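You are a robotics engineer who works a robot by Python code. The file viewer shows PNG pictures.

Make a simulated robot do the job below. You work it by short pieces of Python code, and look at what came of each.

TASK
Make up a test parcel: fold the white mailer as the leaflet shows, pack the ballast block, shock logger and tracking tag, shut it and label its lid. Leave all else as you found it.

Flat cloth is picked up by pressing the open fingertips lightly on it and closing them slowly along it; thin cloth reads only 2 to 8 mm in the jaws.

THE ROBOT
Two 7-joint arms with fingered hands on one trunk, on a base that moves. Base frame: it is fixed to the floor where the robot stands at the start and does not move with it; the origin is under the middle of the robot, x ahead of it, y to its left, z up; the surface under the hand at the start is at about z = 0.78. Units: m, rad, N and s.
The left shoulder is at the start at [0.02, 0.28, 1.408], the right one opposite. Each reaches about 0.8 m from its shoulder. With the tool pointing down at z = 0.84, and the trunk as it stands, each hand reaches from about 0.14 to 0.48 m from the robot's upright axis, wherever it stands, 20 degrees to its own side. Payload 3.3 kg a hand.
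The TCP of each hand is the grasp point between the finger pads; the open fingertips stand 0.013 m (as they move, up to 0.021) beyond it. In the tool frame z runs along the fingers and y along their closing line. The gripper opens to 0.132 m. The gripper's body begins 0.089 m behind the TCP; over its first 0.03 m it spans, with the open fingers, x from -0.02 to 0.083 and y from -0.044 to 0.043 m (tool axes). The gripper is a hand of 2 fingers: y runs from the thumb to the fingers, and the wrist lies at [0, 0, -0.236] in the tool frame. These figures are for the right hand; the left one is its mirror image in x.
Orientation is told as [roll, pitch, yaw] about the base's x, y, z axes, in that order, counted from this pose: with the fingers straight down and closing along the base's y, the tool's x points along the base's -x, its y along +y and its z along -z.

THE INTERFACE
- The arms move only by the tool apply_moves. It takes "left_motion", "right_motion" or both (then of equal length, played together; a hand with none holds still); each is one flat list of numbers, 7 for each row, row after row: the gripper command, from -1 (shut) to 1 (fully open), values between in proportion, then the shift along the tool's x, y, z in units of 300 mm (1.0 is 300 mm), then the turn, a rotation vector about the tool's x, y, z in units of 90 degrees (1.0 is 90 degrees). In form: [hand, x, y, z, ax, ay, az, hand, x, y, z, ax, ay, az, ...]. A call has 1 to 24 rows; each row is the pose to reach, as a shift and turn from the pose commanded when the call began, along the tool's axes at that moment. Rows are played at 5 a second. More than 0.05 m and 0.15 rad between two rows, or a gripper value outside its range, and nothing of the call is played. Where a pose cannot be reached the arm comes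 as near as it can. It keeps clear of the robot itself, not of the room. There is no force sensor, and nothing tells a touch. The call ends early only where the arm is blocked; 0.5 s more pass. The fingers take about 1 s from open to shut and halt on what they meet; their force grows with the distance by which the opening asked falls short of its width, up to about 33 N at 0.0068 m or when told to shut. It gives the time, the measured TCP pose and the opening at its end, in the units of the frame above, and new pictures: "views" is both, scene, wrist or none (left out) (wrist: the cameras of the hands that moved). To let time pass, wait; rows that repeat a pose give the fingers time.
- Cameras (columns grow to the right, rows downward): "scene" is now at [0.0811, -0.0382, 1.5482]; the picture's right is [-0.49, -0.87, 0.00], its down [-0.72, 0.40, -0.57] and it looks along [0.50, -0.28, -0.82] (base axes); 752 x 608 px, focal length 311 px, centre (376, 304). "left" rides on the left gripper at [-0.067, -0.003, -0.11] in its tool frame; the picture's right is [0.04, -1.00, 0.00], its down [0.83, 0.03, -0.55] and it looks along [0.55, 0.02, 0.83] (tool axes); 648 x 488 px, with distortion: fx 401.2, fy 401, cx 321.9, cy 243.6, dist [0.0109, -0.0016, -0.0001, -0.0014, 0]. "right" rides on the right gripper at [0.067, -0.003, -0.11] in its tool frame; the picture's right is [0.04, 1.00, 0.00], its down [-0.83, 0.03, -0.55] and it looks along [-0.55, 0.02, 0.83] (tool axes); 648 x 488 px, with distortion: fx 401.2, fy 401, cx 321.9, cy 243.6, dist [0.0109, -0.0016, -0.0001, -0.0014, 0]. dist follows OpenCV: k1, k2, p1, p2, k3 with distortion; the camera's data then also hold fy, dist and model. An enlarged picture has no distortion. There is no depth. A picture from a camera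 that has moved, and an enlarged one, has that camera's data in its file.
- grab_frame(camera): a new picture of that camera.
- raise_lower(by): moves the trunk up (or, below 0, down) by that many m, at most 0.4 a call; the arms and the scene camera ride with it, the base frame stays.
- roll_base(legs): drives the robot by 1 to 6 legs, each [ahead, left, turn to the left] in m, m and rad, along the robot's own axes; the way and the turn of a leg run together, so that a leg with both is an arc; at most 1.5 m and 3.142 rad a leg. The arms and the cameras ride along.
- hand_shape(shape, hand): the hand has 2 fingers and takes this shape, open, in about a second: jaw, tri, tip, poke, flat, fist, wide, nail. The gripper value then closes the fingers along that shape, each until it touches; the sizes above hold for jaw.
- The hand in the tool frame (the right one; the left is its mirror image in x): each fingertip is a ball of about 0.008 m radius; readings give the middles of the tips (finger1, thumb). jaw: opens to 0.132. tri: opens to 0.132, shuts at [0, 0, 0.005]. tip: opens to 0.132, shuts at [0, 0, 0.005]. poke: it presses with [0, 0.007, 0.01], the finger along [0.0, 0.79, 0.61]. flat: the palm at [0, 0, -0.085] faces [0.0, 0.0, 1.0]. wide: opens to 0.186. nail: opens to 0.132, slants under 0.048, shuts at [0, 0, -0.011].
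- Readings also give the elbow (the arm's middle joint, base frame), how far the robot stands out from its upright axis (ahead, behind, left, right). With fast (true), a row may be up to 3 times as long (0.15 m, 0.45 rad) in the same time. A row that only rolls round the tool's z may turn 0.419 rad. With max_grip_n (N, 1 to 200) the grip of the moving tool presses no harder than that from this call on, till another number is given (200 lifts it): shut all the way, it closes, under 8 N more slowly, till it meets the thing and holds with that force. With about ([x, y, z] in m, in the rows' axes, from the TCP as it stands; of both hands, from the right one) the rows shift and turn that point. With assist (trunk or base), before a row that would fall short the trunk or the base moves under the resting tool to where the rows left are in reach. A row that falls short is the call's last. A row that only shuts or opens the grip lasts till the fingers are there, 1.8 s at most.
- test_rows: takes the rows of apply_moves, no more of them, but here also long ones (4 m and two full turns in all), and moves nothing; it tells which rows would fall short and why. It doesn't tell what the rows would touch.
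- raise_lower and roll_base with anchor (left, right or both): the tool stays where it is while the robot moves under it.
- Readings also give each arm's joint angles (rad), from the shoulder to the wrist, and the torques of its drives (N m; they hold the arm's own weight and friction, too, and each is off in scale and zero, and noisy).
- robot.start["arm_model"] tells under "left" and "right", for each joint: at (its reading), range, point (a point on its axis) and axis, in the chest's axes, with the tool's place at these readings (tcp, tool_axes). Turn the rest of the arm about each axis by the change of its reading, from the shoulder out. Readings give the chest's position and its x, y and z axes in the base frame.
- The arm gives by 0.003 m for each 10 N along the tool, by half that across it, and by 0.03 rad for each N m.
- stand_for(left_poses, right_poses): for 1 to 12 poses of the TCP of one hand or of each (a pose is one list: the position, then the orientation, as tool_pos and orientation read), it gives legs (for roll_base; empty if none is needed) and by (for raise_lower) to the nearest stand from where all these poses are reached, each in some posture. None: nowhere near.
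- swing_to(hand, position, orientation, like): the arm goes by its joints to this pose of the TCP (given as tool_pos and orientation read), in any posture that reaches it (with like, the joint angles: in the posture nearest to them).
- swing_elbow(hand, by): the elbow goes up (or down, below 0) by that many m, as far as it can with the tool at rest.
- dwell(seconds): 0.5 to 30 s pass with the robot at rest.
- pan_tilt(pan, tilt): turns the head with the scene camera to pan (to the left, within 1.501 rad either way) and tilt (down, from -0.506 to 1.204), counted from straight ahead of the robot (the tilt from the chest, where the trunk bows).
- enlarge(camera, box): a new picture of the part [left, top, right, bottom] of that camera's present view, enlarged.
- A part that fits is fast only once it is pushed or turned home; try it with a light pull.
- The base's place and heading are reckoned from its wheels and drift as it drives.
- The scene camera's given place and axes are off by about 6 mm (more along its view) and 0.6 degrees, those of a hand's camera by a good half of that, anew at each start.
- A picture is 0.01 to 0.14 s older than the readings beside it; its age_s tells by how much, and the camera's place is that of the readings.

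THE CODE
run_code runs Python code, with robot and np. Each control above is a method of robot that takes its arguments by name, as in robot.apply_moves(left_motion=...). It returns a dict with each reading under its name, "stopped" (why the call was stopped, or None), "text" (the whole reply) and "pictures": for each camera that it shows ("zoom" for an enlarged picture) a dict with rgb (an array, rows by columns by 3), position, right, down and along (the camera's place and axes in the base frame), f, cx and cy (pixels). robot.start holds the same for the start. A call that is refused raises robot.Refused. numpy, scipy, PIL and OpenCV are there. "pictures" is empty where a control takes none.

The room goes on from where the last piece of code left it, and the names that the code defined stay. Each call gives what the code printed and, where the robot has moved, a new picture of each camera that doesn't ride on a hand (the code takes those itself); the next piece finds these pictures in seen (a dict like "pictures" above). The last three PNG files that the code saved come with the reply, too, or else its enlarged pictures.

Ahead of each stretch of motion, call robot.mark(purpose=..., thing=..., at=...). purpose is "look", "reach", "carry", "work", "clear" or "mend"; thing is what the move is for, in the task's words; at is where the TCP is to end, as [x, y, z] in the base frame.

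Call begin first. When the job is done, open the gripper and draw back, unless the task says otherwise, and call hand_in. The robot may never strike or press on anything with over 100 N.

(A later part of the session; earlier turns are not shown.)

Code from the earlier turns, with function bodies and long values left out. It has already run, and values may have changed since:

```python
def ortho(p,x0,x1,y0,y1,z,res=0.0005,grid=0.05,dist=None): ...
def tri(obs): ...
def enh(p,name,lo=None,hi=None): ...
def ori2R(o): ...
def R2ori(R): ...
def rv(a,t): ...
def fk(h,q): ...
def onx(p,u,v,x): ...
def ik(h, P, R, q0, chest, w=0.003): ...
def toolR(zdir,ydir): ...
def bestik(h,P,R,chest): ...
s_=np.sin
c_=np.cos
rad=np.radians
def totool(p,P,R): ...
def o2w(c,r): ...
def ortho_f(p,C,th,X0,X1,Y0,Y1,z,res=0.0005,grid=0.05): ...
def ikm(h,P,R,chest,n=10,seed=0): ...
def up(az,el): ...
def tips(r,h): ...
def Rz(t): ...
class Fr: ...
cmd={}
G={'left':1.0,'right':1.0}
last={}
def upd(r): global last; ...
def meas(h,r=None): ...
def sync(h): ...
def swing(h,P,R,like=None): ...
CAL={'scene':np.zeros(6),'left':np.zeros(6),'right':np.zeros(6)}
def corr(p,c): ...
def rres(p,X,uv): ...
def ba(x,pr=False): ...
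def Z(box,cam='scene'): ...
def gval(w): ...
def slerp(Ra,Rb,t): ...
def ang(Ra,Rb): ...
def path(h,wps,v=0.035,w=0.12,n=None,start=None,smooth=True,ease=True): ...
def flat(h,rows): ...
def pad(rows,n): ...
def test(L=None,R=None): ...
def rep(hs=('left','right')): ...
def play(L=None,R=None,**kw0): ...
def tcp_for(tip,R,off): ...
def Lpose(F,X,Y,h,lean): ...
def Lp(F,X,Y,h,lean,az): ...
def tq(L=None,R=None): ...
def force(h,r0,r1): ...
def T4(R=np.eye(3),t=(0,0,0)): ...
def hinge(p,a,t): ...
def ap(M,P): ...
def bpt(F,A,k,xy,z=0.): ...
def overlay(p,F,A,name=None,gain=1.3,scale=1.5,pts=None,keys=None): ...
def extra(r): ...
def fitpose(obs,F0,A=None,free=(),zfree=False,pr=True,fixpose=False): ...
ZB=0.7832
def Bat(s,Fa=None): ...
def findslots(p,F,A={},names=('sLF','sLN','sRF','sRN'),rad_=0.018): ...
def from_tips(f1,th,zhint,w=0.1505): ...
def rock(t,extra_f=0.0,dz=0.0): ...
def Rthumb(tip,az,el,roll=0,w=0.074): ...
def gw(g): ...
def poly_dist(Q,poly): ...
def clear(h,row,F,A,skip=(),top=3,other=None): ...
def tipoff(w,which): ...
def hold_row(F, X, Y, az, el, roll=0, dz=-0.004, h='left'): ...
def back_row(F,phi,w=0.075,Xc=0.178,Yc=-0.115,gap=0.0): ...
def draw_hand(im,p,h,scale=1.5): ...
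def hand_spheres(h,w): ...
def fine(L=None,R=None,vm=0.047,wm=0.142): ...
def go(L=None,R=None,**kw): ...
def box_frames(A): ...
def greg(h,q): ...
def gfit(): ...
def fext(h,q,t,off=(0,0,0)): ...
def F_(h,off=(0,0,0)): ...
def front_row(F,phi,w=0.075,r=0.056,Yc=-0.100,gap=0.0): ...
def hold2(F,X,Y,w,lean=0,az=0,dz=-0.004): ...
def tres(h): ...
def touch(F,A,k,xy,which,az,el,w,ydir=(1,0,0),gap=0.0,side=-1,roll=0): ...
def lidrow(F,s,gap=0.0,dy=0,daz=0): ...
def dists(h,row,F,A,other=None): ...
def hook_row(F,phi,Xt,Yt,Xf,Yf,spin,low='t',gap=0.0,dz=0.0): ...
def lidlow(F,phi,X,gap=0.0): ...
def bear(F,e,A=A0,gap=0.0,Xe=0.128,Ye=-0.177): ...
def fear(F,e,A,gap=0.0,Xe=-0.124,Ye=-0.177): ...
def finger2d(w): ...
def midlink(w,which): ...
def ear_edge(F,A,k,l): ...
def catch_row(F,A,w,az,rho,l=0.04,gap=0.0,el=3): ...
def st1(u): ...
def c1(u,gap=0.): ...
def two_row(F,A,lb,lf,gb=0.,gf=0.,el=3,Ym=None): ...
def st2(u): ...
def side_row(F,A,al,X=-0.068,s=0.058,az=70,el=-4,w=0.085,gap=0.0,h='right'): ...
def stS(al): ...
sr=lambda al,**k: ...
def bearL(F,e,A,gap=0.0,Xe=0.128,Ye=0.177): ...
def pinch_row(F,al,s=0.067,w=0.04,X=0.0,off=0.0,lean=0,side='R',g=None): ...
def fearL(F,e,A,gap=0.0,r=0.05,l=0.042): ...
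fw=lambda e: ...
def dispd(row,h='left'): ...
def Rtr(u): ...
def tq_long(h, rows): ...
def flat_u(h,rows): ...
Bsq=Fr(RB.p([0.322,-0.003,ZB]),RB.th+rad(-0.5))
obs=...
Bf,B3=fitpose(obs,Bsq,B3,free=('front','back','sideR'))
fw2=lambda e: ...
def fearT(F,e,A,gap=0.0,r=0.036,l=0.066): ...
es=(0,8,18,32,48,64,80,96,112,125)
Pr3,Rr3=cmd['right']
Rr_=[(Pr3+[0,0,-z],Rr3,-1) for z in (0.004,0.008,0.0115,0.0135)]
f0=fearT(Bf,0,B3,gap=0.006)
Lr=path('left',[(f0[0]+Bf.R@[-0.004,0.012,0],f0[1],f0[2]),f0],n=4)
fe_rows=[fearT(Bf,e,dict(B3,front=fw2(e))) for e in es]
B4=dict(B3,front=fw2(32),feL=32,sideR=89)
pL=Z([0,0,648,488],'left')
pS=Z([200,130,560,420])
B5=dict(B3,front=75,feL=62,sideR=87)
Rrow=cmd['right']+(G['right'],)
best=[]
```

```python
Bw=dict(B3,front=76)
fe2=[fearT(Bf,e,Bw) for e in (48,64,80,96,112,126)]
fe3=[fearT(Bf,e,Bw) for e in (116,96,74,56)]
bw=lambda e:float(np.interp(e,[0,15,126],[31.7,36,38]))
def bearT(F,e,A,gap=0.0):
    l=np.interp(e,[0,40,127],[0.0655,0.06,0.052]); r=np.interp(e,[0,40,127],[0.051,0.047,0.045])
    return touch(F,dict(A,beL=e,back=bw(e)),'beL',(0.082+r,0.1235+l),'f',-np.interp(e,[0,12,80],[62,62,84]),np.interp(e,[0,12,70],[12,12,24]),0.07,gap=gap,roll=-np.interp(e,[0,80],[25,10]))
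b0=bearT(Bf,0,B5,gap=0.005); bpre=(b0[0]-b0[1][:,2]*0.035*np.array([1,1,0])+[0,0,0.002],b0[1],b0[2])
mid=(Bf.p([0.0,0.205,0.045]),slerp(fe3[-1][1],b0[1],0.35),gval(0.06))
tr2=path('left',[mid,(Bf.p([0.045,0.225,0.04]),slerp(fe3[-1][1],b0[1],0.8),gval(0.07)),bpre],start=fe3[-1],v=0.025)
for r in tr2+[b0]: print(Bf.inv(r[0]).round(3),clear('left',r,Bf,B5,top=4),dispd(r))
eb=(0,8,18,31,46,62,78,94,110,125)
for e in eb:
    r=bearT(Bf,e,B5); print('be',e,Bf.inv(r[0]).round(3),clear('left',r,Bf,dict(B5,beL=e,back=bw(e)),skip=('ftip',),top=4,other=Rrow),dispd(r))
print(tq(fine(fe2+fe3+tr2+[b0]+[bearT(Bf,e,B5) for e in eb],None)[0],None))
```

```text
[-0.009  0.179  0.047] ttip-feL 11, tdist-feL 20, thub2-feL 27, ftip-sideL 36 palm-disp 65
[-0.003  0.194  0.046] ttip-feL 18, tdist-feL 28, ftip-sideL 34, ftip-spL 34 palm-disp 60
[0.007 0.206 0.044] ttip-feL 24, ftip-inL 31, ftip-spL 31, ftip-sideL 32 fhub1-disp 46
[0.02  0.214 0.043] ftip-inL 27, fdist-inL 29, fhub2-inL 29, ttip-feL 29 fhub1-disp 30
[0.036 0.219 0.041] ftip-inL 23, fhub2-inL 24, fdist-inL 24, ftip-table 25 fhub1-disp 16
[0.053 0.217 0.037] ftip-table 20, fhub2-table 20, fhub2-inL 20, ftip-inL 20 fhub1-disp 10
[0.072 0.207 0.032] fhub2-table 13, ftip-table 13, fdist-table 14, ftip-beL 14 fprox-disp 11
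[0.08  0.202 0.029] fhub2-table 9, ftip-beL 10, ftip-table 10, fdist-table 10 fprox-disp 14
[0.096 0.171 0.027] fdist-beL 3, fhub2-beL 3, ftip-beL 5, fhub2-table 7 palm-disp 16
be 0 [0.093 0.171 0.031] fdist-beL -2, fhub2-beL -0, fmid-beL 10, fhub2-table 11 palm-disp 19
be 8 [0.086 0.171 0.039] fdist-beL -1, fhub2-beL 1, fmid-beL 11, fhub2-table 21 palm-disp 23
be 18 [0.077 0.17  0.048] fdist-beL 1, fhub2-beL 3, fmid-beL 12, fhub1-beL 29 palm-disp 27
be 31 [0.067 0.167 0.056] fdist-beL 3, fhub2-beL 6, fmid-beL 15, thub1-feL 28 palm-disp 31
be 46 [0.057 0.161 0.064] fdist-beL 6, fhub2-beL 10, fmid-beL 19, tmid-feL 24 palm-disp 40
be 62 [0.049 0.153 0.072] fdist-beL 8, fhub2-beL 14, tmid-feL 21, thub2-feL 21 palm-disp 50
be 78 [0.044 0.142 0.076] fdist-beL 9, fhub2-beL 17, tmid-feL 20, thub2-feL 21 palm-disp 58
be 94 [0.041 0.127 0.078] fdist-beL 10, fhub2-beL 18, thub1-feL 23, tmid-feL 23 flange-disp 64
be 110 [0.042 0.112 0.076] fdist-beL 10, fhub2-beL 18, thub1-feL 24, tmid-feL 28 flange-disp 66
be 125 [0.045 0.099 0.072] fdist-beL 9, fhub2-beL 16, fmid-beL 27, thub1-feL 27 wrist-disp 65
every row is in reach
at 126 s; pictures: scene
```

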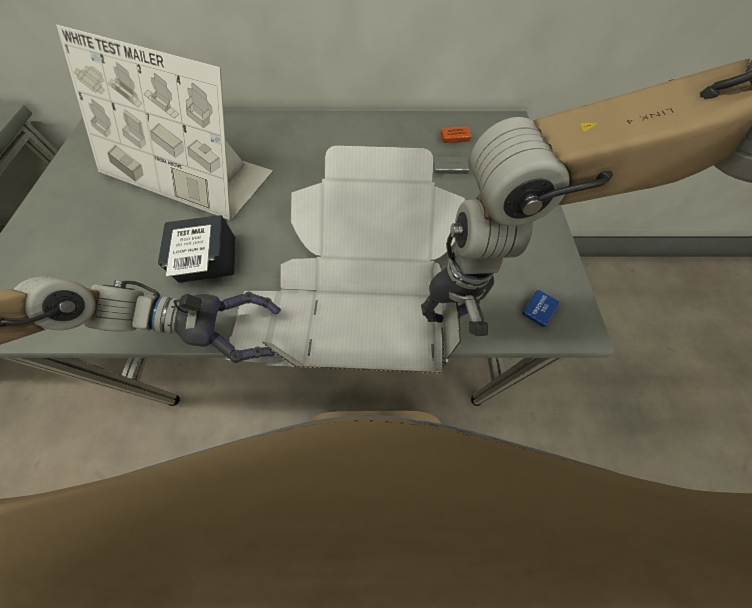

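```python
mid=(Bf.p([0.0,0.195,0.046]),slerp(fe3[-1][1],b0[1],0.4),gval(0.06))
bpre=(b0[0]-b0[1][:,2]*0.03*np.array([1,1,0])+[0,0,0.002],b0[1],b0[2])
tr2=path('left',[mid,(Bf.p([0.04,0.2,0.04]),slerp(fe3[-1][1],b0[1],0.92),gval(0.07)),bpre],start=fe3[-1],v=0.025)
for r in tr2: print(Bf.inv(r[0]).round(3),clear('left',r,Bf,B5,top=3),dispd(r))
robot.mark(purpose='work',thing='left front ear of the white mailer',at=[float(x) for x in fe2[-1][0]])
r=go(fe2); print(F_('left'),F_('right'))
pA=Z([200,130,560,420]); overlay(pA,Bf,dict(B5,feL=126,front=76),'a.png')
robot.mark(purpose='reach',thing='left back ear of the white mailer',at=[float(x) for x in bpre[0]])
r=go(fe3+tr2)
pL=Z([0,0,648,488],'left'); overlay(pL,Bf,B5,'l.png')
pS=Z([130,170,490,460]); overlay(pS,Bf,B5,'s.png')
```

```text
[-0.01   0.176  0.047] ttip-feL 8, tdist-feL 17, thub2-feL 25 palm-disp 67
[-0.005  0.185  0.047] ttip-feL 11, tdist-feL 20, thub2-feL 28 palm-disp 64
[0.002 0.192 0.046] ttip-feL 12, tdist-feL 21, thub2-feL 28 fhub1-disp 61
[0.011 0.196 0.044] ttip-feL 11, tdist-feL 19, thub2-feL 26 fhub1-disp 51
[0.022 0.198 0.043] ttip-feL 13, tdist-feL 17, thub2-feL 22 fhub1-disp 42
[0.035 0.199 0.04 ] ftip-inL 20, fhub2-inL 21, ftip-spL 21 fhub1-disp 34
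[0.052 0.199 0.037] ftip-beL 13, fhub2-inL 17, ftip-inL 17 fhub1-disp 28
[0.072 0.198 0.032] ftip-beL 5, fhub2-table 12, ftip-table 13 fprox-disp 20
[0.082 0.197 0.029] ftip-beL 6, fhub2-table 9, ftip-table 10 palm-disp 15
left RB [0.3203 0.1023 0.8354] err mm [-0.6  0.9 -0.3] rot [-0.008  0.003 -0.004] w 0.051 
   q [0.922, 0.834, -1.492, 1.726, -0.599, 0.269, 2.224] tau [9.35, 1.94, 4.83, 2.68, 0.87, 0.65, 0.02] tips [[0.0004, 0.0324, 0.0054], [-0.0002, -0.0349, 0.0053]]
t 128.1 chest [0.0516, 0.1104, 1.2356]
[-0.4 -0.3  1.3] [  3.8   1.3 -24.5]
left RB [0.4174 0.1909 0.8119] err mm [ 0.6 -0.  -0.6] rot [-0.007  0.002  0.001] w 0.0692 
   q [0.466, 0.808, -1.155, 1.229, -0.127, 0.742, 2.532] tau [7.5, 5.44, 3.81, 2.87, 0.81, 0.7, 0.01] tips [[0.0009, 0.0435, 0.0047], [-0.0002, -0.0431, 0.0041]]
t 131.3 chest [0.0519, 0.1119, 1.235]
at 131 s; pictures: scene, a.png, l.png, s.png
```

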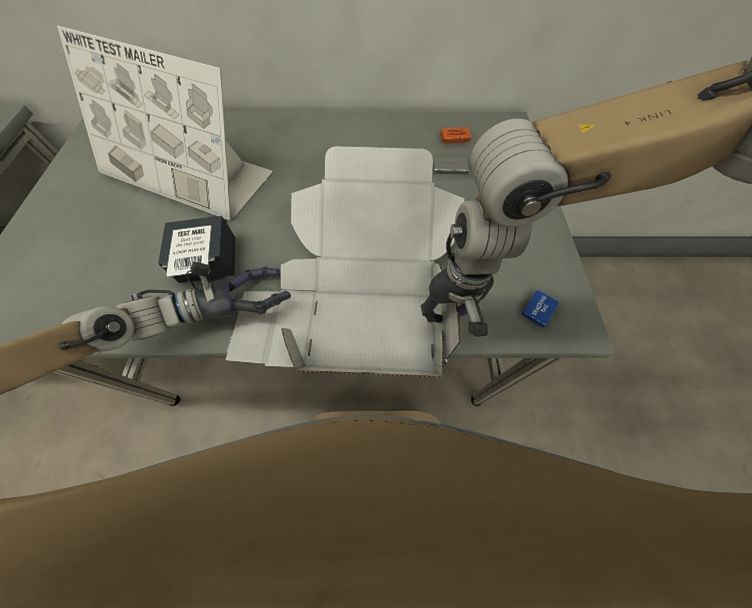

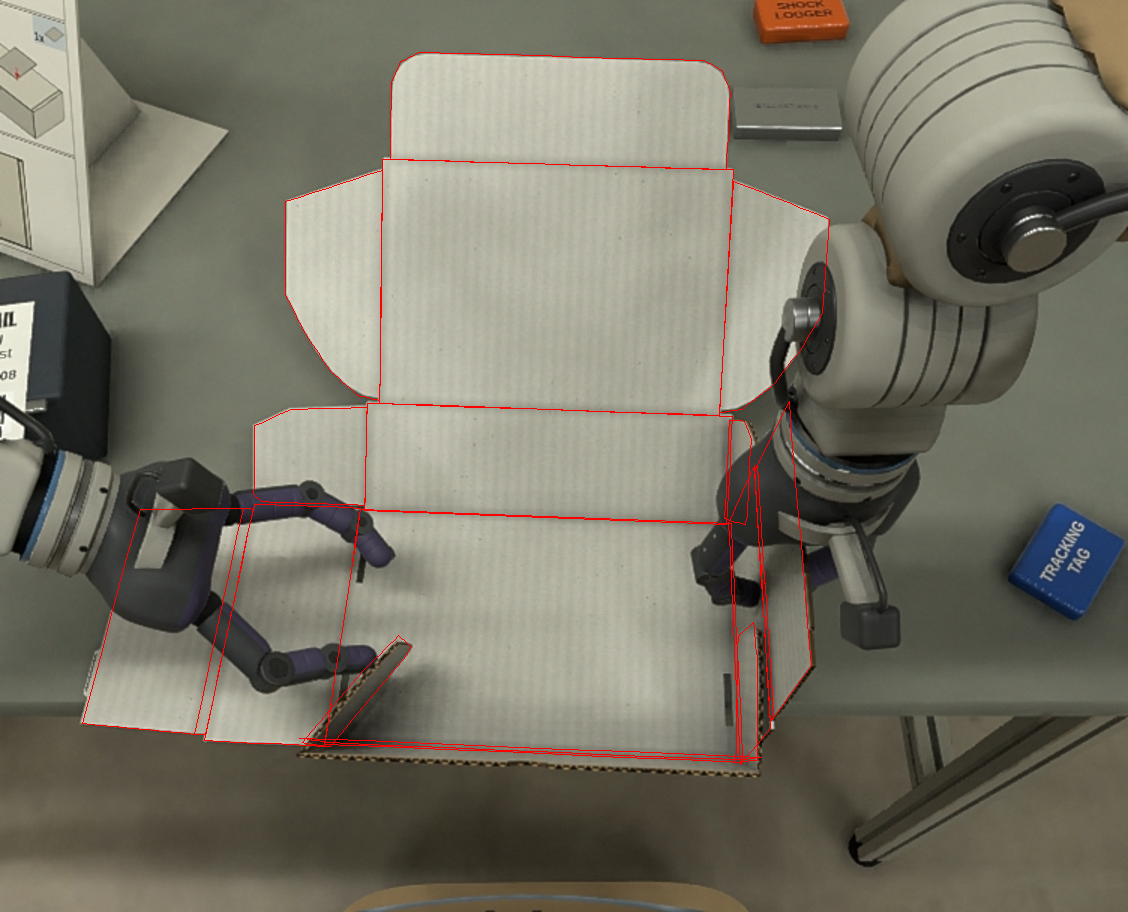

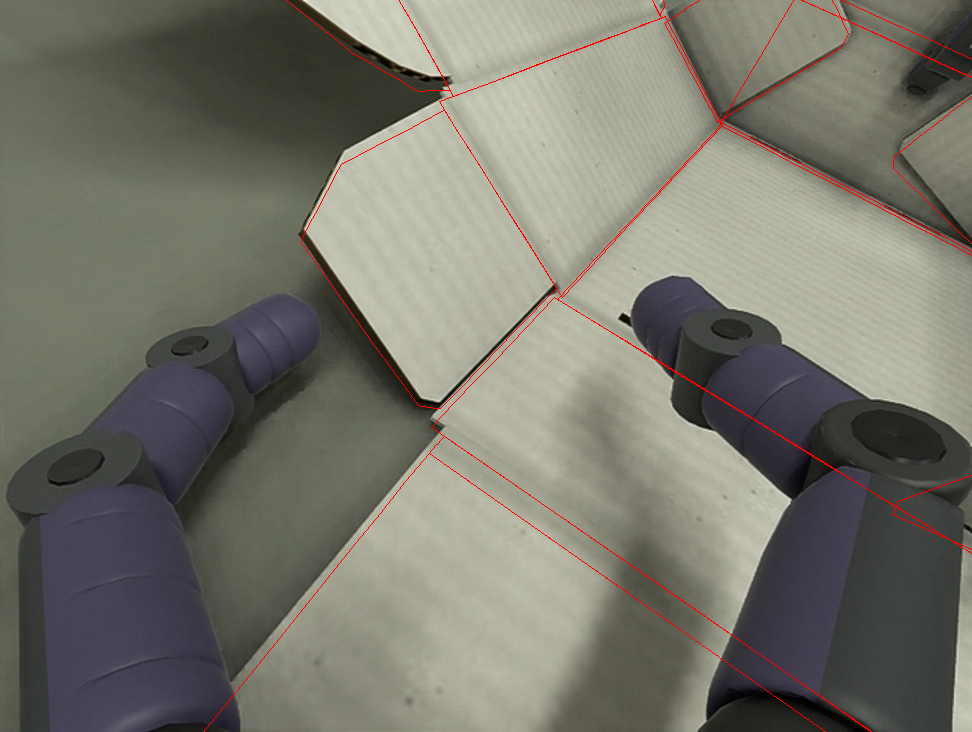

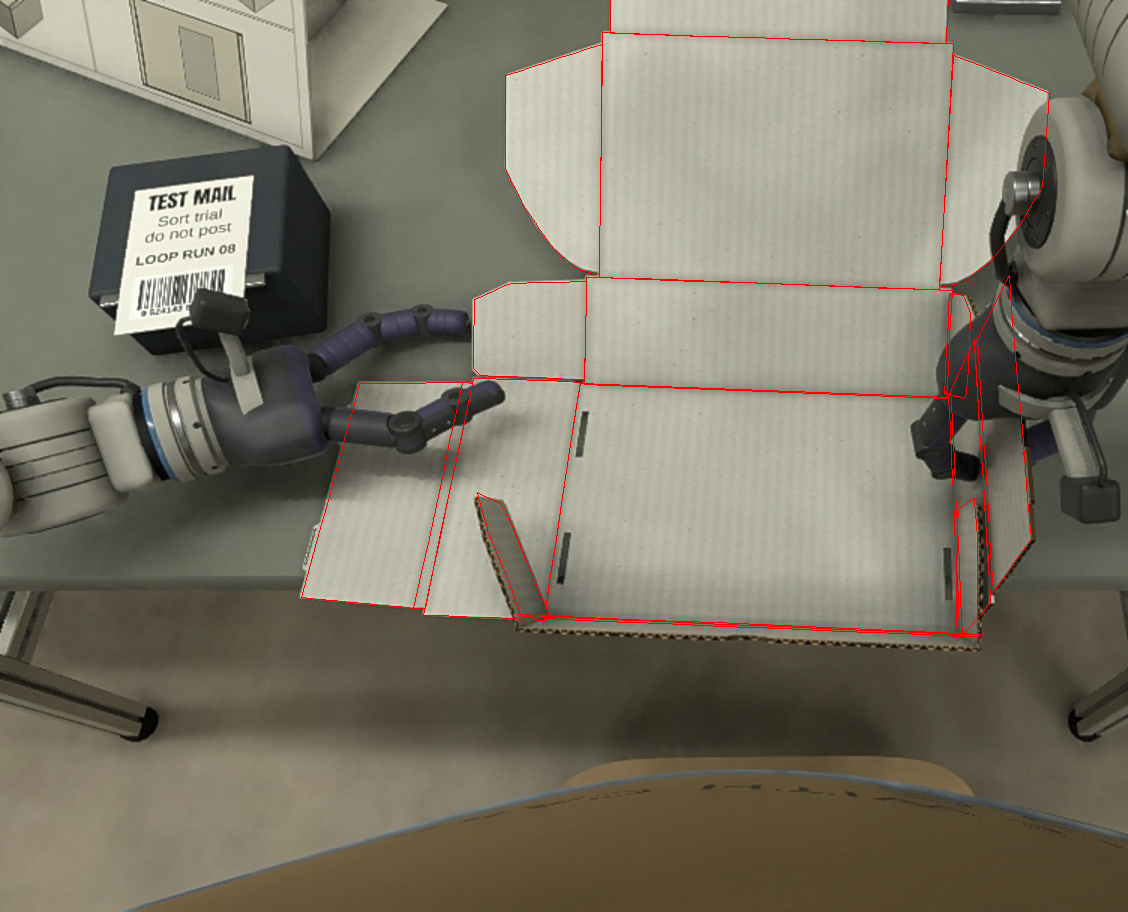

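```python
be_rows=[bearT(Bf,e,B5) for e in eb]
Pr4,Rr4=cmd['right']
Rr_=[(Pr4,rv([0,0,1],rad(-a))@Rr4,-1) for a in (3,7,9.5)]
robot.mark(purpose='work',thing='left back ear of the white mailer',at=[float(x) for x in be_rows[-1][0]])
r=go([((bpre[0]+b0[0])/2,b0[1],b0[2]),b0]+be_rows[:4],Rr_)
print(F_('left'),F_('right')); print(Bf.inv(tips(last,'right')))
B6=dict(B5,front=69,feL=60,beL=31,back=bw(31))
pL=Z([0,0,648,488],'left'); overlay(pL,Bf,B6,'l.png')
pS=Z([200,130,560,420]); overlay(pS,Bf,B6,'s.png')
```

```text
left RB [0.3998 0.164  0.8389] err mm [-0.3  2.3 -0.5] rot [-0.005  0.     0.   ] w 0.0709 
   q [0.555, 0.883, -1.206, 1.445, -0.236, 0.593, 2.442] tau [8.17, 3.65, 3.68, 3.43, 0.6, 1.04, -0.01] tips [[-0.0006, 0.044, 0.005], [-0.0002, -0.0431, 0.0041]]
right RB [ 0.3198 -0.1324  0.8502] err mm [1.  1.2 9. ] rot [ 0.003 -0.    -0.003] w 0.0027 
   q [1.592, 0.25, -1.93, 1.892, -1.206, -0.112, 1.691] tau [3.91, -0.28, 0.0, -0.8, 0.39, -0.34, 0.01] tips [[0.0003, 0.006, 0.0028], [-0.0003, -0.0051, 0.0031]]
t 133.2 chest [0.0522, 0.1121, 1.235]
[-1.9 -0.9  1.6] [  2.    1.8 -25.5]
[[ 0.0008 -0.1243  0.0642]
 [ 0.0012 -0.1354  0.0637]]
at 133 s; pictures: scene, l.png, s.png
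```

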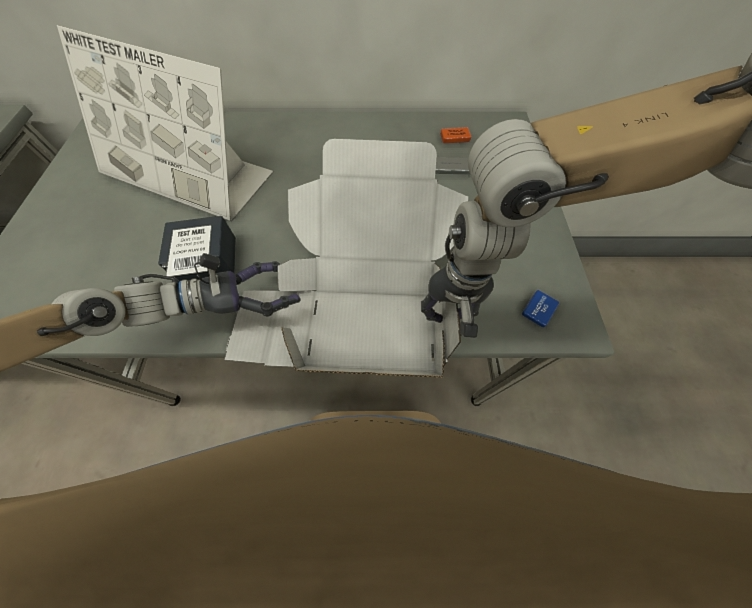

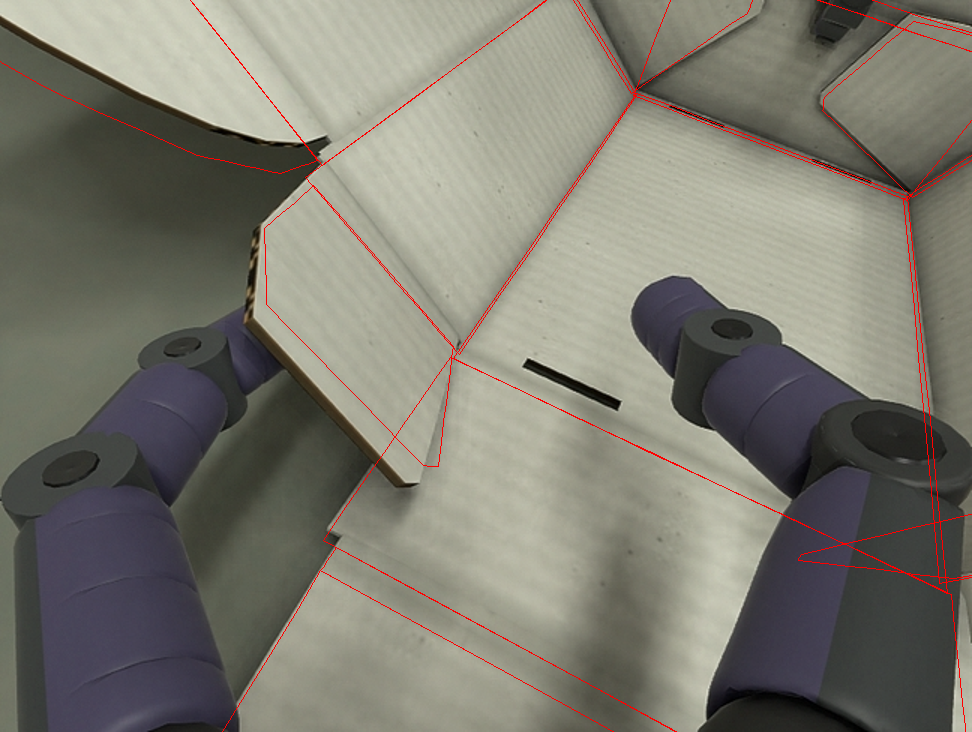

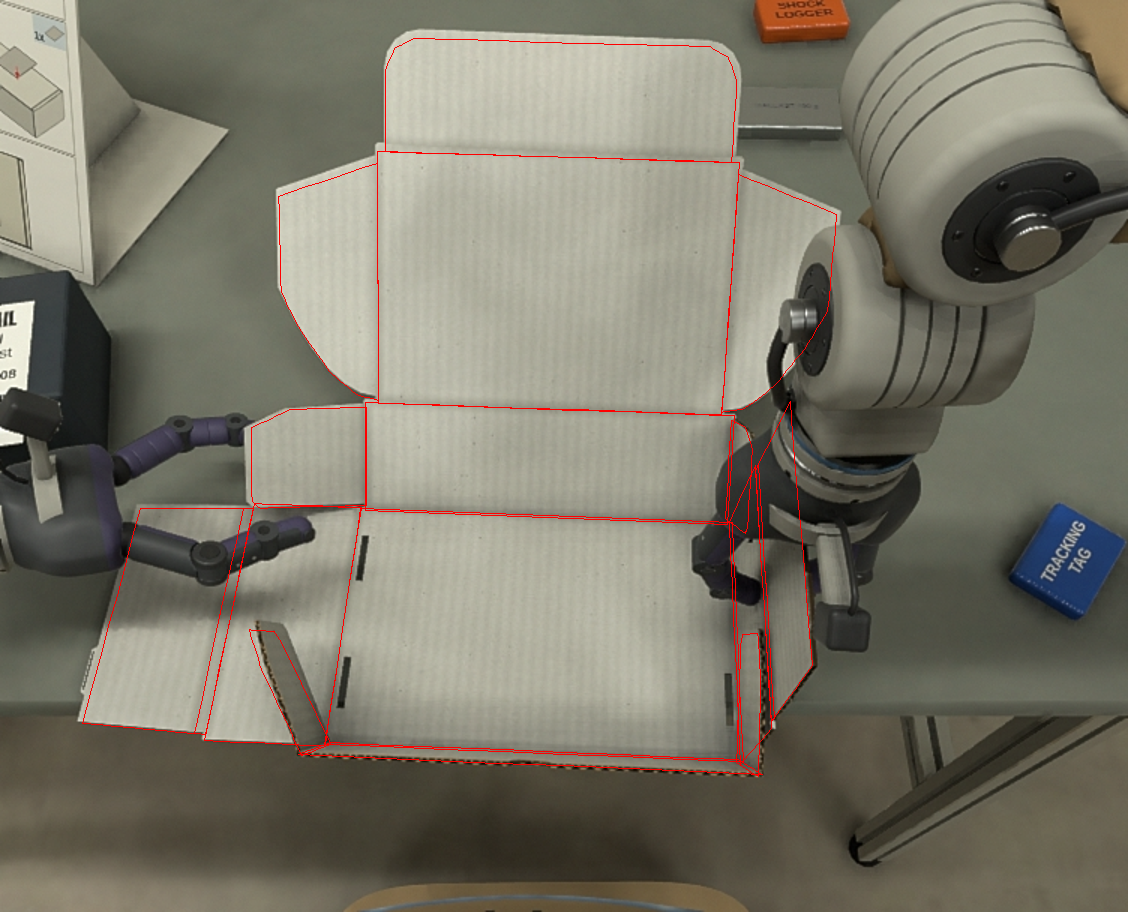

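```python
def linkpt(w,which,t):
    b,h1,h2,ball=finger2d(w); m=h2+(h1-h2)*t; sg=1 if which=='f' else -1
    return np.array([0,sg*m[0],m[1]])
RT=0.0695   # ear top edge, from the wall's crease
def wallpt(phi,r,n,Y,back=True):
    sx=1 if back else -1
    return np.array([sx*(0.082+r*c_(rad(phi))-n*s_(rad(phi))),Y,-0.0015+r*s_(rad(phi))+n*c_(rad(phi))])
def catchL(F,phi,n=0.027,gap=0.0,w=0.132,az=-80,rho=10,el=2,Y=0.139,t=0.25):
    R=F.r(toolR(up(az,el),[1,0,0])@rv([0,0,1],rad(-rho)))
    c=F.p(wallpt(phi,RT+0.009+gap,n,Y))
    return (c-R@linkpt(w,'f',t),R,gval(w))
B7=dict(B6,back=36,beL=60,front=69,feL=61)
cs=lambda phi,gap=0.: catchL(Bf,phi,gap=gap,az=np.interp(phi,[36,60,85],[-79,-84,-90]),rho=np.interp(phi,[36,55,75,88],[13,9,8,8]))
for phi in (36,45,55,65,75,85,88):
    r=cs(phi); print(phi,Bf.inv(r[0]).round(3),'tips',[Bf.inv(r[0]+r[1]@tipoff(0.132,k)).round(3) for k in 'ft'],clear('left',r,Bf,dict(B7,back=phi),top=6,other=Rrow),dispd(r))
be2=[bearT(Bf,e,B5) for e in (48,65,82,99,115,128)]
be3=[bearT(Bf,e,B5) for e in (118,98,76,56)]
cpre=cs(36,gap=0.008); cout=(cpre[0]+Bf.R@[-0.004,0.045,0.002],cpre[1],cpre[2])
tr3=path('left',[(Bf.p([0.052,0.168,0.078]),slerp(be3[-1][1],cout[1],0.45),gval(0.10)),cout,cpre],start=be3[-1],v=0.018)
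for r in be3[-1:]+tr3: print(Bf.inv(r[0]).round(3),clear('left',r,Bf,B7,top=4),dispd(r))
print(tq(fine(be2+be3+tr3+[cs(p) for p in (36,55,75,88)],None)[0],None))
```

```text
36 [0.071 0.103 0.08 ] tips [array([0.143, 0.112, 0.064]), array([0.001, 0.083, 0.096])] fmid-beL -3, fhub1-beL -2, fhub2-beL 2, fprox-beL 5, ftip-lid 7, ftip-dustL 7 wrist-disp 13
45 [0.058 0.104 0.085] tips [array([0.131, 0.112, 0.07 ]), array([-0.013,  0.087,  0.098])] fmid-beL -2, fhub1-beL -1, fhub2-beL 1, fprox-beL 5, ftip-lid 7, ftip-dustL 7 wrist-disp 19
55 [0.043 0.107 0.087] tips [array([0.117, 0.111, 0.076]), array([-0.029,  0.092,  0.099])] fmid-beL -1, fhub1-beL -0, fhub2-beL 0, fprox-beL 6, ftip-lid 7, fdist-beL 7 wrist-disp 26
65 [0.028 0.109 0.09 ] tips [array([0.102, 0.111, 0.079]), array([-0.045,  0.098,  0.1  ])] fmid-beL -1, fhub2-beL -0, fhub1-beL 2, fdist-beL 6, ftip-lid 7, ftip-dustL 8 wrist-disp 32
75 [0.012 0.112 0.09 ] tips [array([0.086, 0.11 , 0.079]), array([-0.062,  0.103,  0.1  ])] fhub2-beL -1, fmid-beL -1, fhub1-beL 3, fdist-beL 6, ftip-lid 8, ftip-dustL 9 wrist-disp 38
85 [-0.003  0.115  0.087] tips [array([0.07 , 0.11 , 0.077]), array([-0.077,  0.109,  0.098])] fhub2-beL -1, fmid-beL -1, fhub1-beL 5, fdist-beL 6, thub1-feL 9, tmid-feL 9 wrist-disp 42
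88 [-0.008  0.115  0.086] tips [array([0.066, 0.11 , 0.076]), array([-0.081,  0.109,  0.096])] fhub2-beL -1, fmid-beL -0, fdist-beL 6, fhub1-beL 6, tmid-feL 8, thub1-feL 8 wrist-disp 46
[0.052 0.156 0.069] ftip-beL 4, fdist-beL 11, fhub2-beL 18, tmid-feL 26 palm-disp 46
[0.052 0.161 0.073] ftip-beL 9, fdist-beL 17, fhub2-beL 23, tmid-feL 26 palm-disp 40
[0.057 0.162 0.078] ftip-beL 14, fdist-beL 21, fhub2-beL 28, thub2-feL 28 palm-disp 30
[0.065 0.155 0.083] ftip-beL 16, fdist-beL 21, ftip-dustL 25, fhub2-beL 27 palm-disp 22
[0.072 0.142 0.085] ftip-dustL 11, fdist-dustL 17, ftip-beL 17, fdist-beL 19 wrist-disp 12
[0.075 0.126 0.086] ftip-dustL 9, fdist-dustL 12, fhub2-beL 14, fhub2-dustL 14 wrist-disp 9
[0.077 0.11  0.085] fhub1-beL 7, fmid-beL 7, ftip-dustL 7, ftip-lid 8 wrist-disp 8
[0.078 0.103 0.085] fhub1-beL 2, fmid-beL 4, fprox-beL 6, ftip-lid 7 wrist-disp 8
every row is in reach
at 133 s; pictures: scene
```

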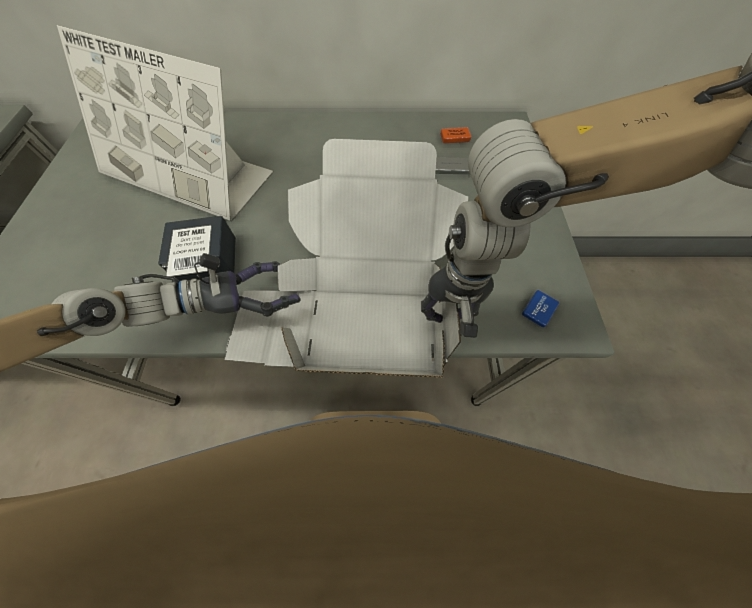

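```python
cs=lambda phi,gap=0.,n=None: catchL(Bf,phi,gap=gap,n=n or np.interp(phi,[36,75],[0.029,0.026]),az=np.interp(phi,[36,60,85],[-83,-86,-90]),rho=np.interp(phi,[36,55,75,88],[12,9,8,8]),el=np.interp(phi,[36,60,85],[12,7,2]))
for phi in (36,45,55,65,75,85,88):
    r=cs(phi); print(phi,Bf.inv(r[0]).round(3),clear('left',r,Bf,dict(B7,back=phi),top=6,other=Rrow),dispd(r))
cpre=cs(37,gap=0.008); cout=(cpre[0]+Bf.R@[-0.007,0.04,0.005],cpre[1],cpre[2])
tr3=path('left',[(Bf.p([0.052,0.163,0.076]),slerp(be3[-1][1],cout[1],0.45),gval(0.10)),cout],start=be3[-1],v=0.018)
for r in be3[-1:]+tr3+[cpre]: print(Bf.inv(r[0]).round(3),clear('left',r,Bf,B7,top=4),dispd(r))
```

```text
36 [0.067 0.105 0.075] fhub1-beL -2, fmid-beL -2, fhub2-beL 1, fprox-beL 4, ftip-lid 7, ftip-dustL 7 wrist-disp 20
45 [0.055 0.107 0.081] fmid-beL -1, fhub1-beL -1, fhub2-beL 0, fprox-beL 6, fdist-beL 6, ftip-lid 7 wrist-disp 24
55 [0.041 0.109 0.085] fmid-beL -1, fhub2-beL -0, fhub1-beL 1, fdist-beL 6, ftip-lid 7, ftip-dustL 7 wrist-disp 28
65 [0.027 0.11  0.088] fmid-beL -1, fhub2-beL -1, fhub1-beL 3, fdist-beL 5, ftip-lid 7, ftip-dustL 8 wrist-disp 32
75 [0.013 0.112 0.088] fhub2-beL -1, fmid-beL -1, fhub1-beL 4, fdist-beL 5, ftip-lid 7, ftip-dustL 8 wrist-disp 36
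85 [-0.002  0.115  0.087] fhub2-beL -2, fmid-beL -0, fdist-beL 5, fhub1-beL 6, thub1-feL 8, ftip-lid 9 wrist-disp 41
88 [-0.007  0.115  0.086] fhub2-beL -2, fmid-beL -0, fdist-beL 5, fhub1-beL 6, tmid-feL 8, thub1-feL 8 wrist-disp 45
[0.052 0.156 0.069] ftip-beL 4, fdist-beL 11, fhub2-beL 18, tmid-feL 26 palm-disp 46
[0.052 0.159 0.072] ftip-beL 8, fdist-beL 15, fhub2-beL 21, tmid-feL 26 palm-disp 41
[0.056 0.156 0.078] ftip-beL 8, fdist-beL 16, fhub2-beL 22, thub2-feL 27 palm-disp 35
[0.062 0.15  0.083] ftip-beL 10, fdist-beL 15, fhub2-beL 20, ftip-dustL 23 flange-disp 31
[0.065 0.145 0.085] ftip-beL 13, fdist-beL 16, ftip-dustL 17, fhub2-beL 19 wrist-disp 27
[0.072 0.105 0.08 ] fhub1-beL 2, fmid-beL 5, fprox-beL 8, ftip-lid 8 wrist-disp 20
at 133 s; pictures: none, as the robot has not moved
```

```python
robot.mark(purpose='work',thing='left back ear of the white mailer',at=[float(x) for x in be2[-1][0]])
r=go(be2); print(F_('left'),F_('right'))
pA=Z([200,130,560,420]); overlay(pA,Bf,dict(B7,beL=126,back=38),'a.png')
robot.mark(purpose='reach',thing='left back ear of the white mailer',at=[float(x) for x in cout[0]])
r=go(be3+tr3)
pL=Z([0,0,648,488],'left'); overlay(pL,Bf,B7,'l.png')
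pS=Z([200,130,560,420]); overlay(pS,Bf,B7,'s.png')
```

```text
left RB [0.3744 0.0927 0.854 ] err mm [-0.7  0.1  0.1] rot [-0.007  0.001  0.003] w 0.0684 
   q [0.84, 0.778, -1.386, 1.522, -0.485, 0.478, 2.344] tau [9.71, 2.32, 4.65, 2.97, 0.83, 0.58, 0.05] tips [[0.0, 0.0428, 0.0046], [-0.0002, -0.0431, 0.0041]]
t 134.9 chest [0.0521, 0.1113, 1.2344]
[-0.3 -0.6  0.6] [  1.8   1.6 -25.2]
left RB [0.3975 0.1379 0.8683] err mm [ 0.1 -1.9 -0.4] rot [-0.005  0.004 -0.002] w 0.1308 
   q [0.798, 0.775, -1.344, 1.244, -0.452, 0.881, 2.304] tau [10.58, 3.24, 4.77, 2.38, 0.63, 0.7, 0.02] tips [[-0.0003, 0.0748, 0.0046], [0.0003, -0.0727, 0.0049]]
t 137.1 chest [0.0522, 0.1115, 1.2343]
at 137 s; pictures: scene, a.png, l.png, s.png
```

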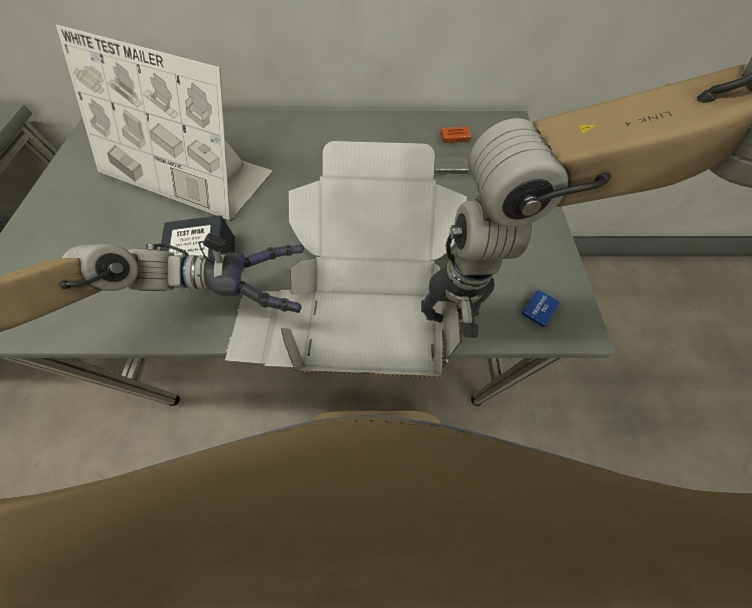

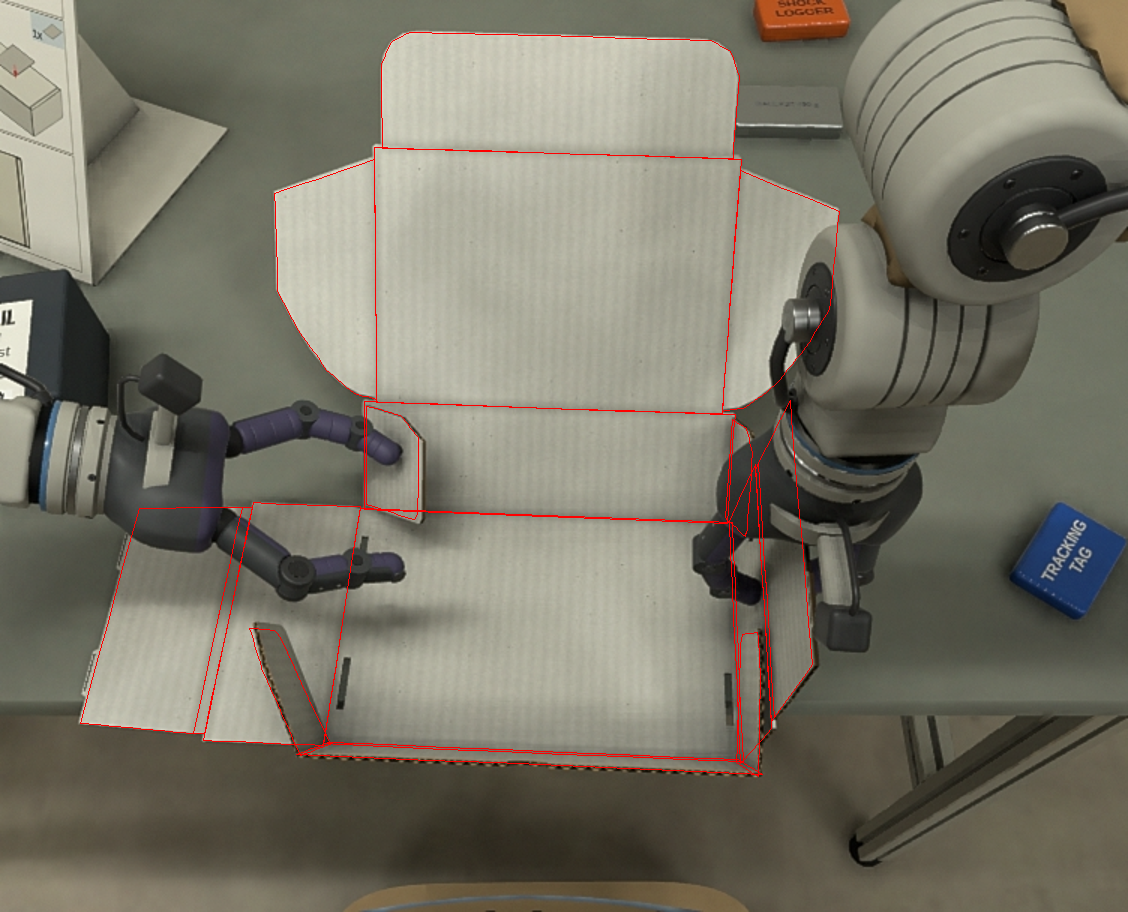

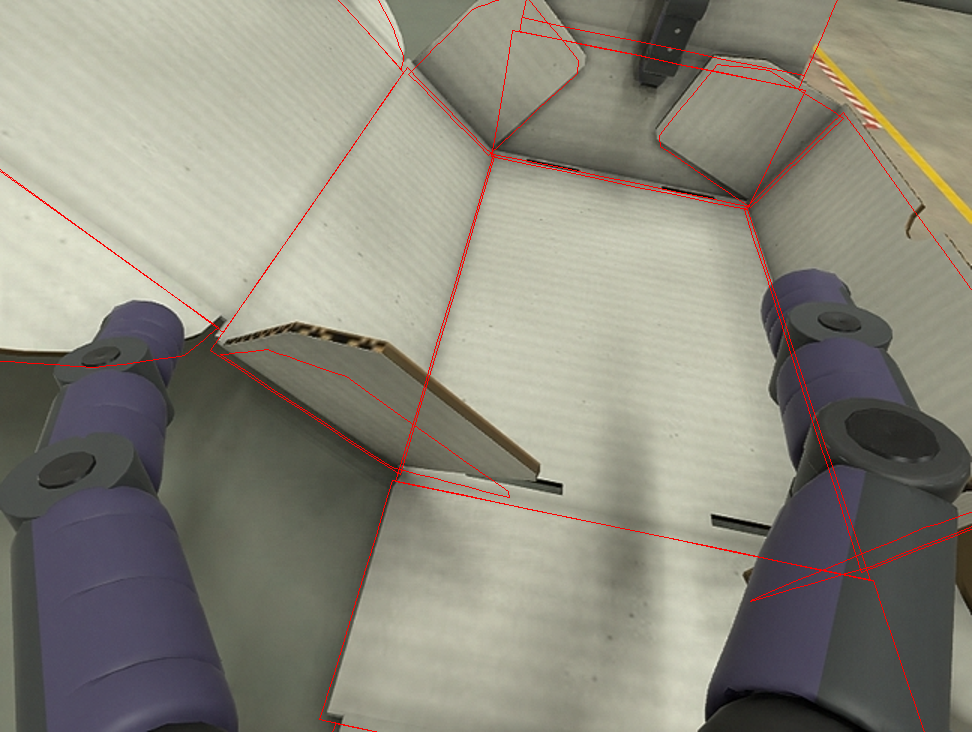

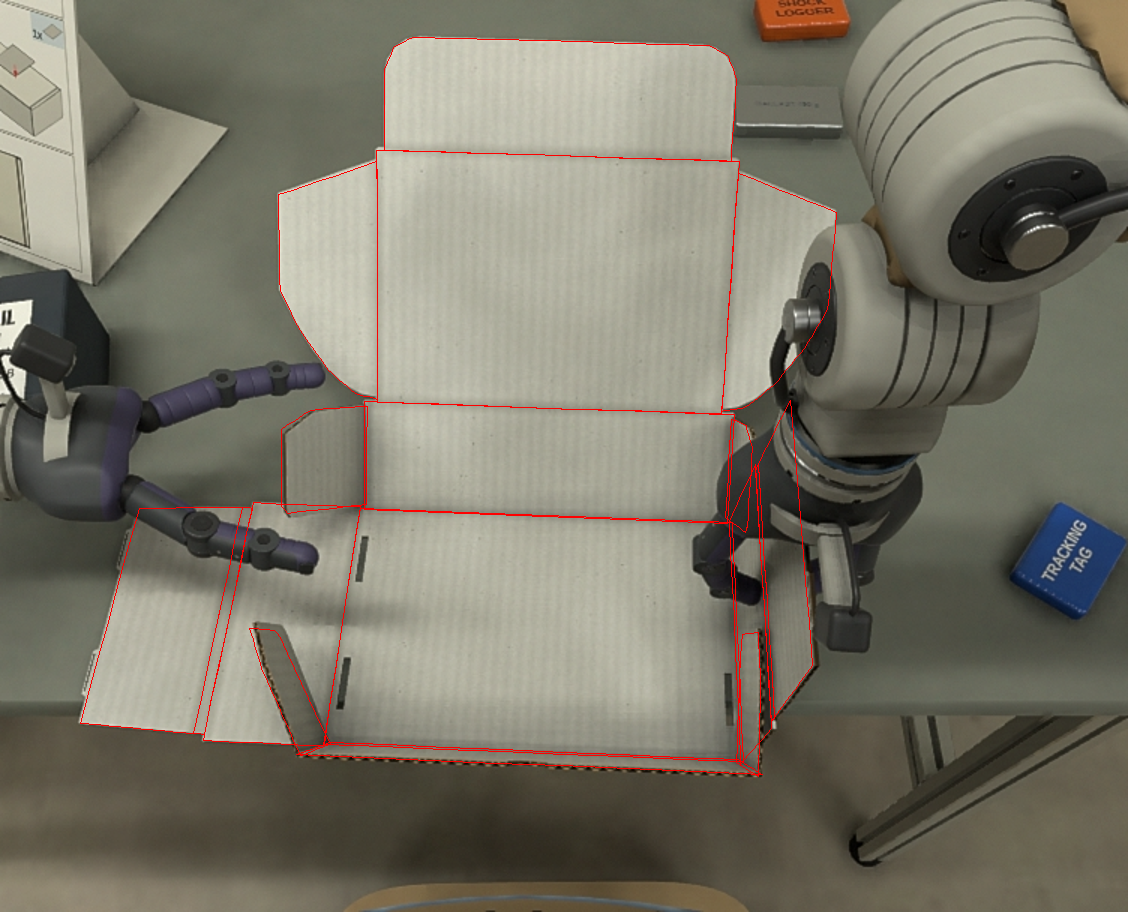

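```python
pS2=Z([270,240,350,305]); overlay(pS2,Bf,B7,'s.png',gain=1.2)
pL2=Z([120,170,400,380],'left'); overlay(pL2,Bf,B7,'l.png',gain=1.2)
```

```text
at 137 s; pictures: s.png, l.png
```

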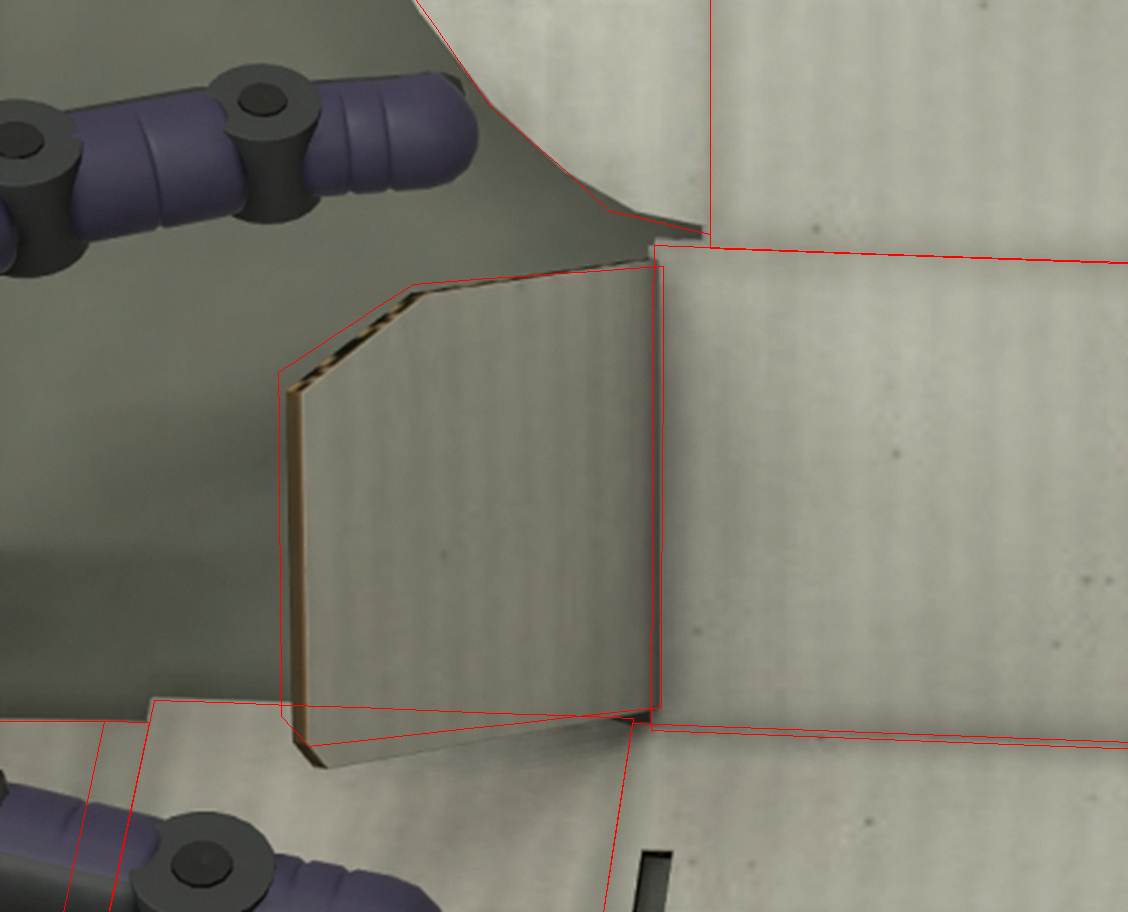

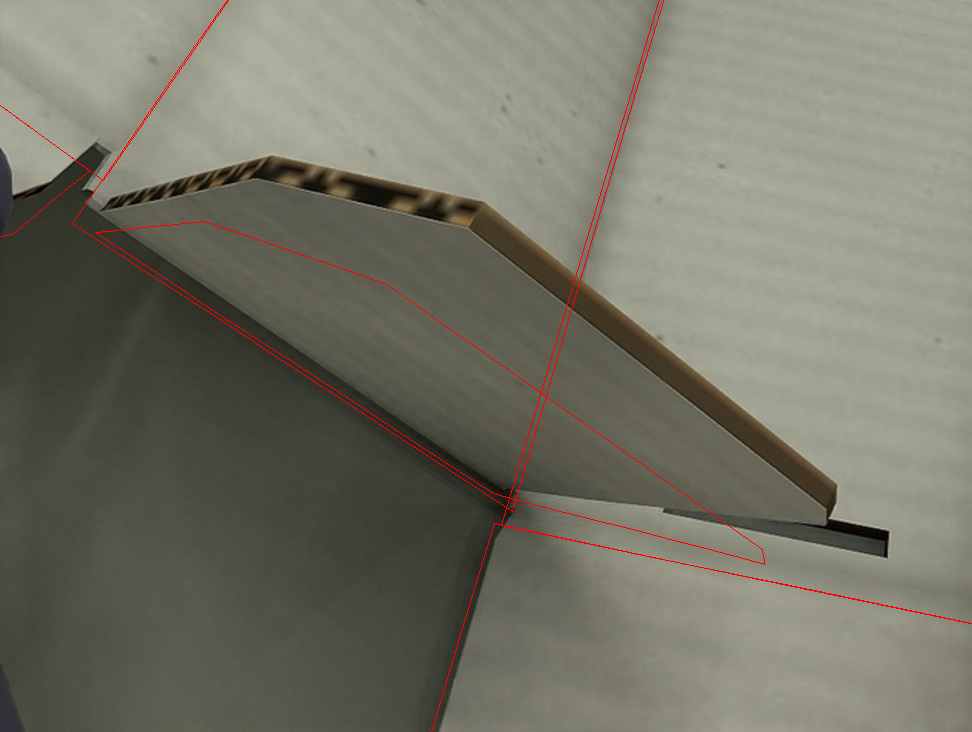

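```python
def T2(a,b,sc=1.5):
    X,res=tri([(p,(u+0.5)/sc-0.5,(v+0.5)/sc-0.5) for p,(u,v) in (a,b)]); return X,res
pts={'A':((423,295),(271,155)),'B':((303,394),(484,201)),'C':((307,743),(836,485)),'root':((651,262),(113,197)),'wallcorner':((656,240),(112,152))}
for k,(a,b) in pts.items():
    X,res=T2((pS2,a),(pL2,b)); q=Bf.inv(X); ph=rad(36.3)
    r_=(q[0]-0.082)*c_(ph)+(q[2]+0.0015)*s_(ph); n_=-(q[0]-0.082)*s_(ph)+(q[2]+0.0015)*c_(ph)
    print(k,q.round(4),'r %.4f n %.4f dY %.4f l %.4f e %.1f'%(r_,n_,q[1]-0.1235,np.hypot(n_,q[1]-0.1235),np.degrees(np.arctan2(n_,q[1]-0.1235))),np.round(res,4))
```

```text
A [0.1035 0.1441 0.0813] r 0.0664 n 0.0540 dY 0.0206 l 0.0578 e 69.1 [0.0003 0.0003]
B [0.0801 0.1544 0.0911] r 0.0533 n 0.0758 dY 0.0309 l 0.0818 e 67.8 [0.0003 0.0003]
C [0.0428 0.1545 0.0622] r 0.0061 n 0.0745 dY 0.0310 l 0.0807 e 67.4 [0.0003 0.0003]
root [0.1343 0.1224 0.0475] r 0.0711 n 0.0085 dY -0.0011 l 0.0086 e 97.6 [0.0004 0.0004]
wallcorner [0.1342 0.1206 0.0534] r 0.0746 n 0.0133 dY -0.0029 l 0.0136 e 102.3 [0.0005 0.0005]
at 137 s; pictures: none, as the robot has not moved
```

```python
obs=[(pS,'inL',(0.0755,0.277),(137,507),1.5),(pS,'inL',(-0.0755,0.277),(79,722),1.5),(pS,'base',(0.043,0.1195),(362,558),1.5),(pS,'base',(-0.043,0.1195),(344,683),1.5),(pS,'base',(-0.043,-0.1195),(728,699),1.5),
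(pS,'dustL',(0.285,0.179),(279,193),1.5),(pS,'dustR',(0.285,-0.179),(836,210),1.5),(pS,'front',(-0.154,-0.1235),(759,773),1.5),(pS,'inR',(-0.0755,-0.277),(815,664),1.5),
(pS2,'beL',(0.149,0.175),(423,295),1.5),(pS2,'beL',(0.137,0.2),(303,394),1.5),(pS2,'beL',(0.09,0.2),(307,743),1.5),
(pL2,'beL',(0.149,0.175),(271,155),1.5),(pL2,'beL',(0.137,0.2),(484,201),1.5),(pL2,'beL',(0.09,0.2),(836,485),1.5),(pL2,'beL',(0.152,0.1235),(113,197),1.5),
(pL,'base',(0.043,-0.1195),(553,164),1.5),(pL,'base',(-0.043,-0.1195),(689,191),1.5),(pL,'back',(0.155,-0.1235),(409,60),1.5),(pL,'feR',(-0.137,-0.2),(713,57),1.5),(pL,'front',(-0.154,-0.1235),(845,104),1.5)]
Bn,B8=fitpose(obs,Bf,B7,free=('front','back','lid','beL','sideR','feR'),zfree=True); print(Bn.o[2]-ZB)
Bn2,B9=fitpose(obs,Bf,B7,free=('front','back','lid','beL','sideR','feR','roll'))
overlay(pL,Bn,B8,'l.png')
print(CAL)
```

```text
pose RB [ 0.3247 -0.0021  0.7867] th deg -2.71 {'front': np.float64(70.5), 'back': np.float64(38.9), 'lid': np.float64(-3.7), 'beL': np.float64(65.2), 'sideR': np.float64(86.9), 'feR': np.float64(84.7)} res mm [0.3 0.9 0.3 0.6 1.6 0.4 0.5 3.  0.5 0.5 0.4 1.  0.4 0.3 0.8 1.1 2.  2.2 2.3 1.1 0.4]
0.0034513093619873425
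pose RB [ 0.3254 -0.0016  0.7834] th deg -2.99 {'front': np.float64(70.6), 'back': np.float64(39.1), 'lid': np.float64(-2.8), 'beL': np.float64(66.8), 'sideR': np.float64(85.9), 'feR': np.float64(82.9), 'roll': np.float64(0.7)} res mm [2.1 1.1 0.4 0.7 1.  1.4 0.8 2.  0.4 1.8 2.  2.5 2.2 1.8 2.3 3.4 2.3 2.8 2.1 0.8 1.4]
{'scene': array([0.0086, 0.002 , 0.0019, 0.0054, 0.0039, 0.0091]), 'left': array([ 0.0014, -0.0002, -0.0024,  0.0002,  0.0006,  0.0015]), 'right': array([-0.0004,  0.0037,  0.004 , -0.0026, -0.0023, -0.0033])}
at 137 s; pictures: l.png
```

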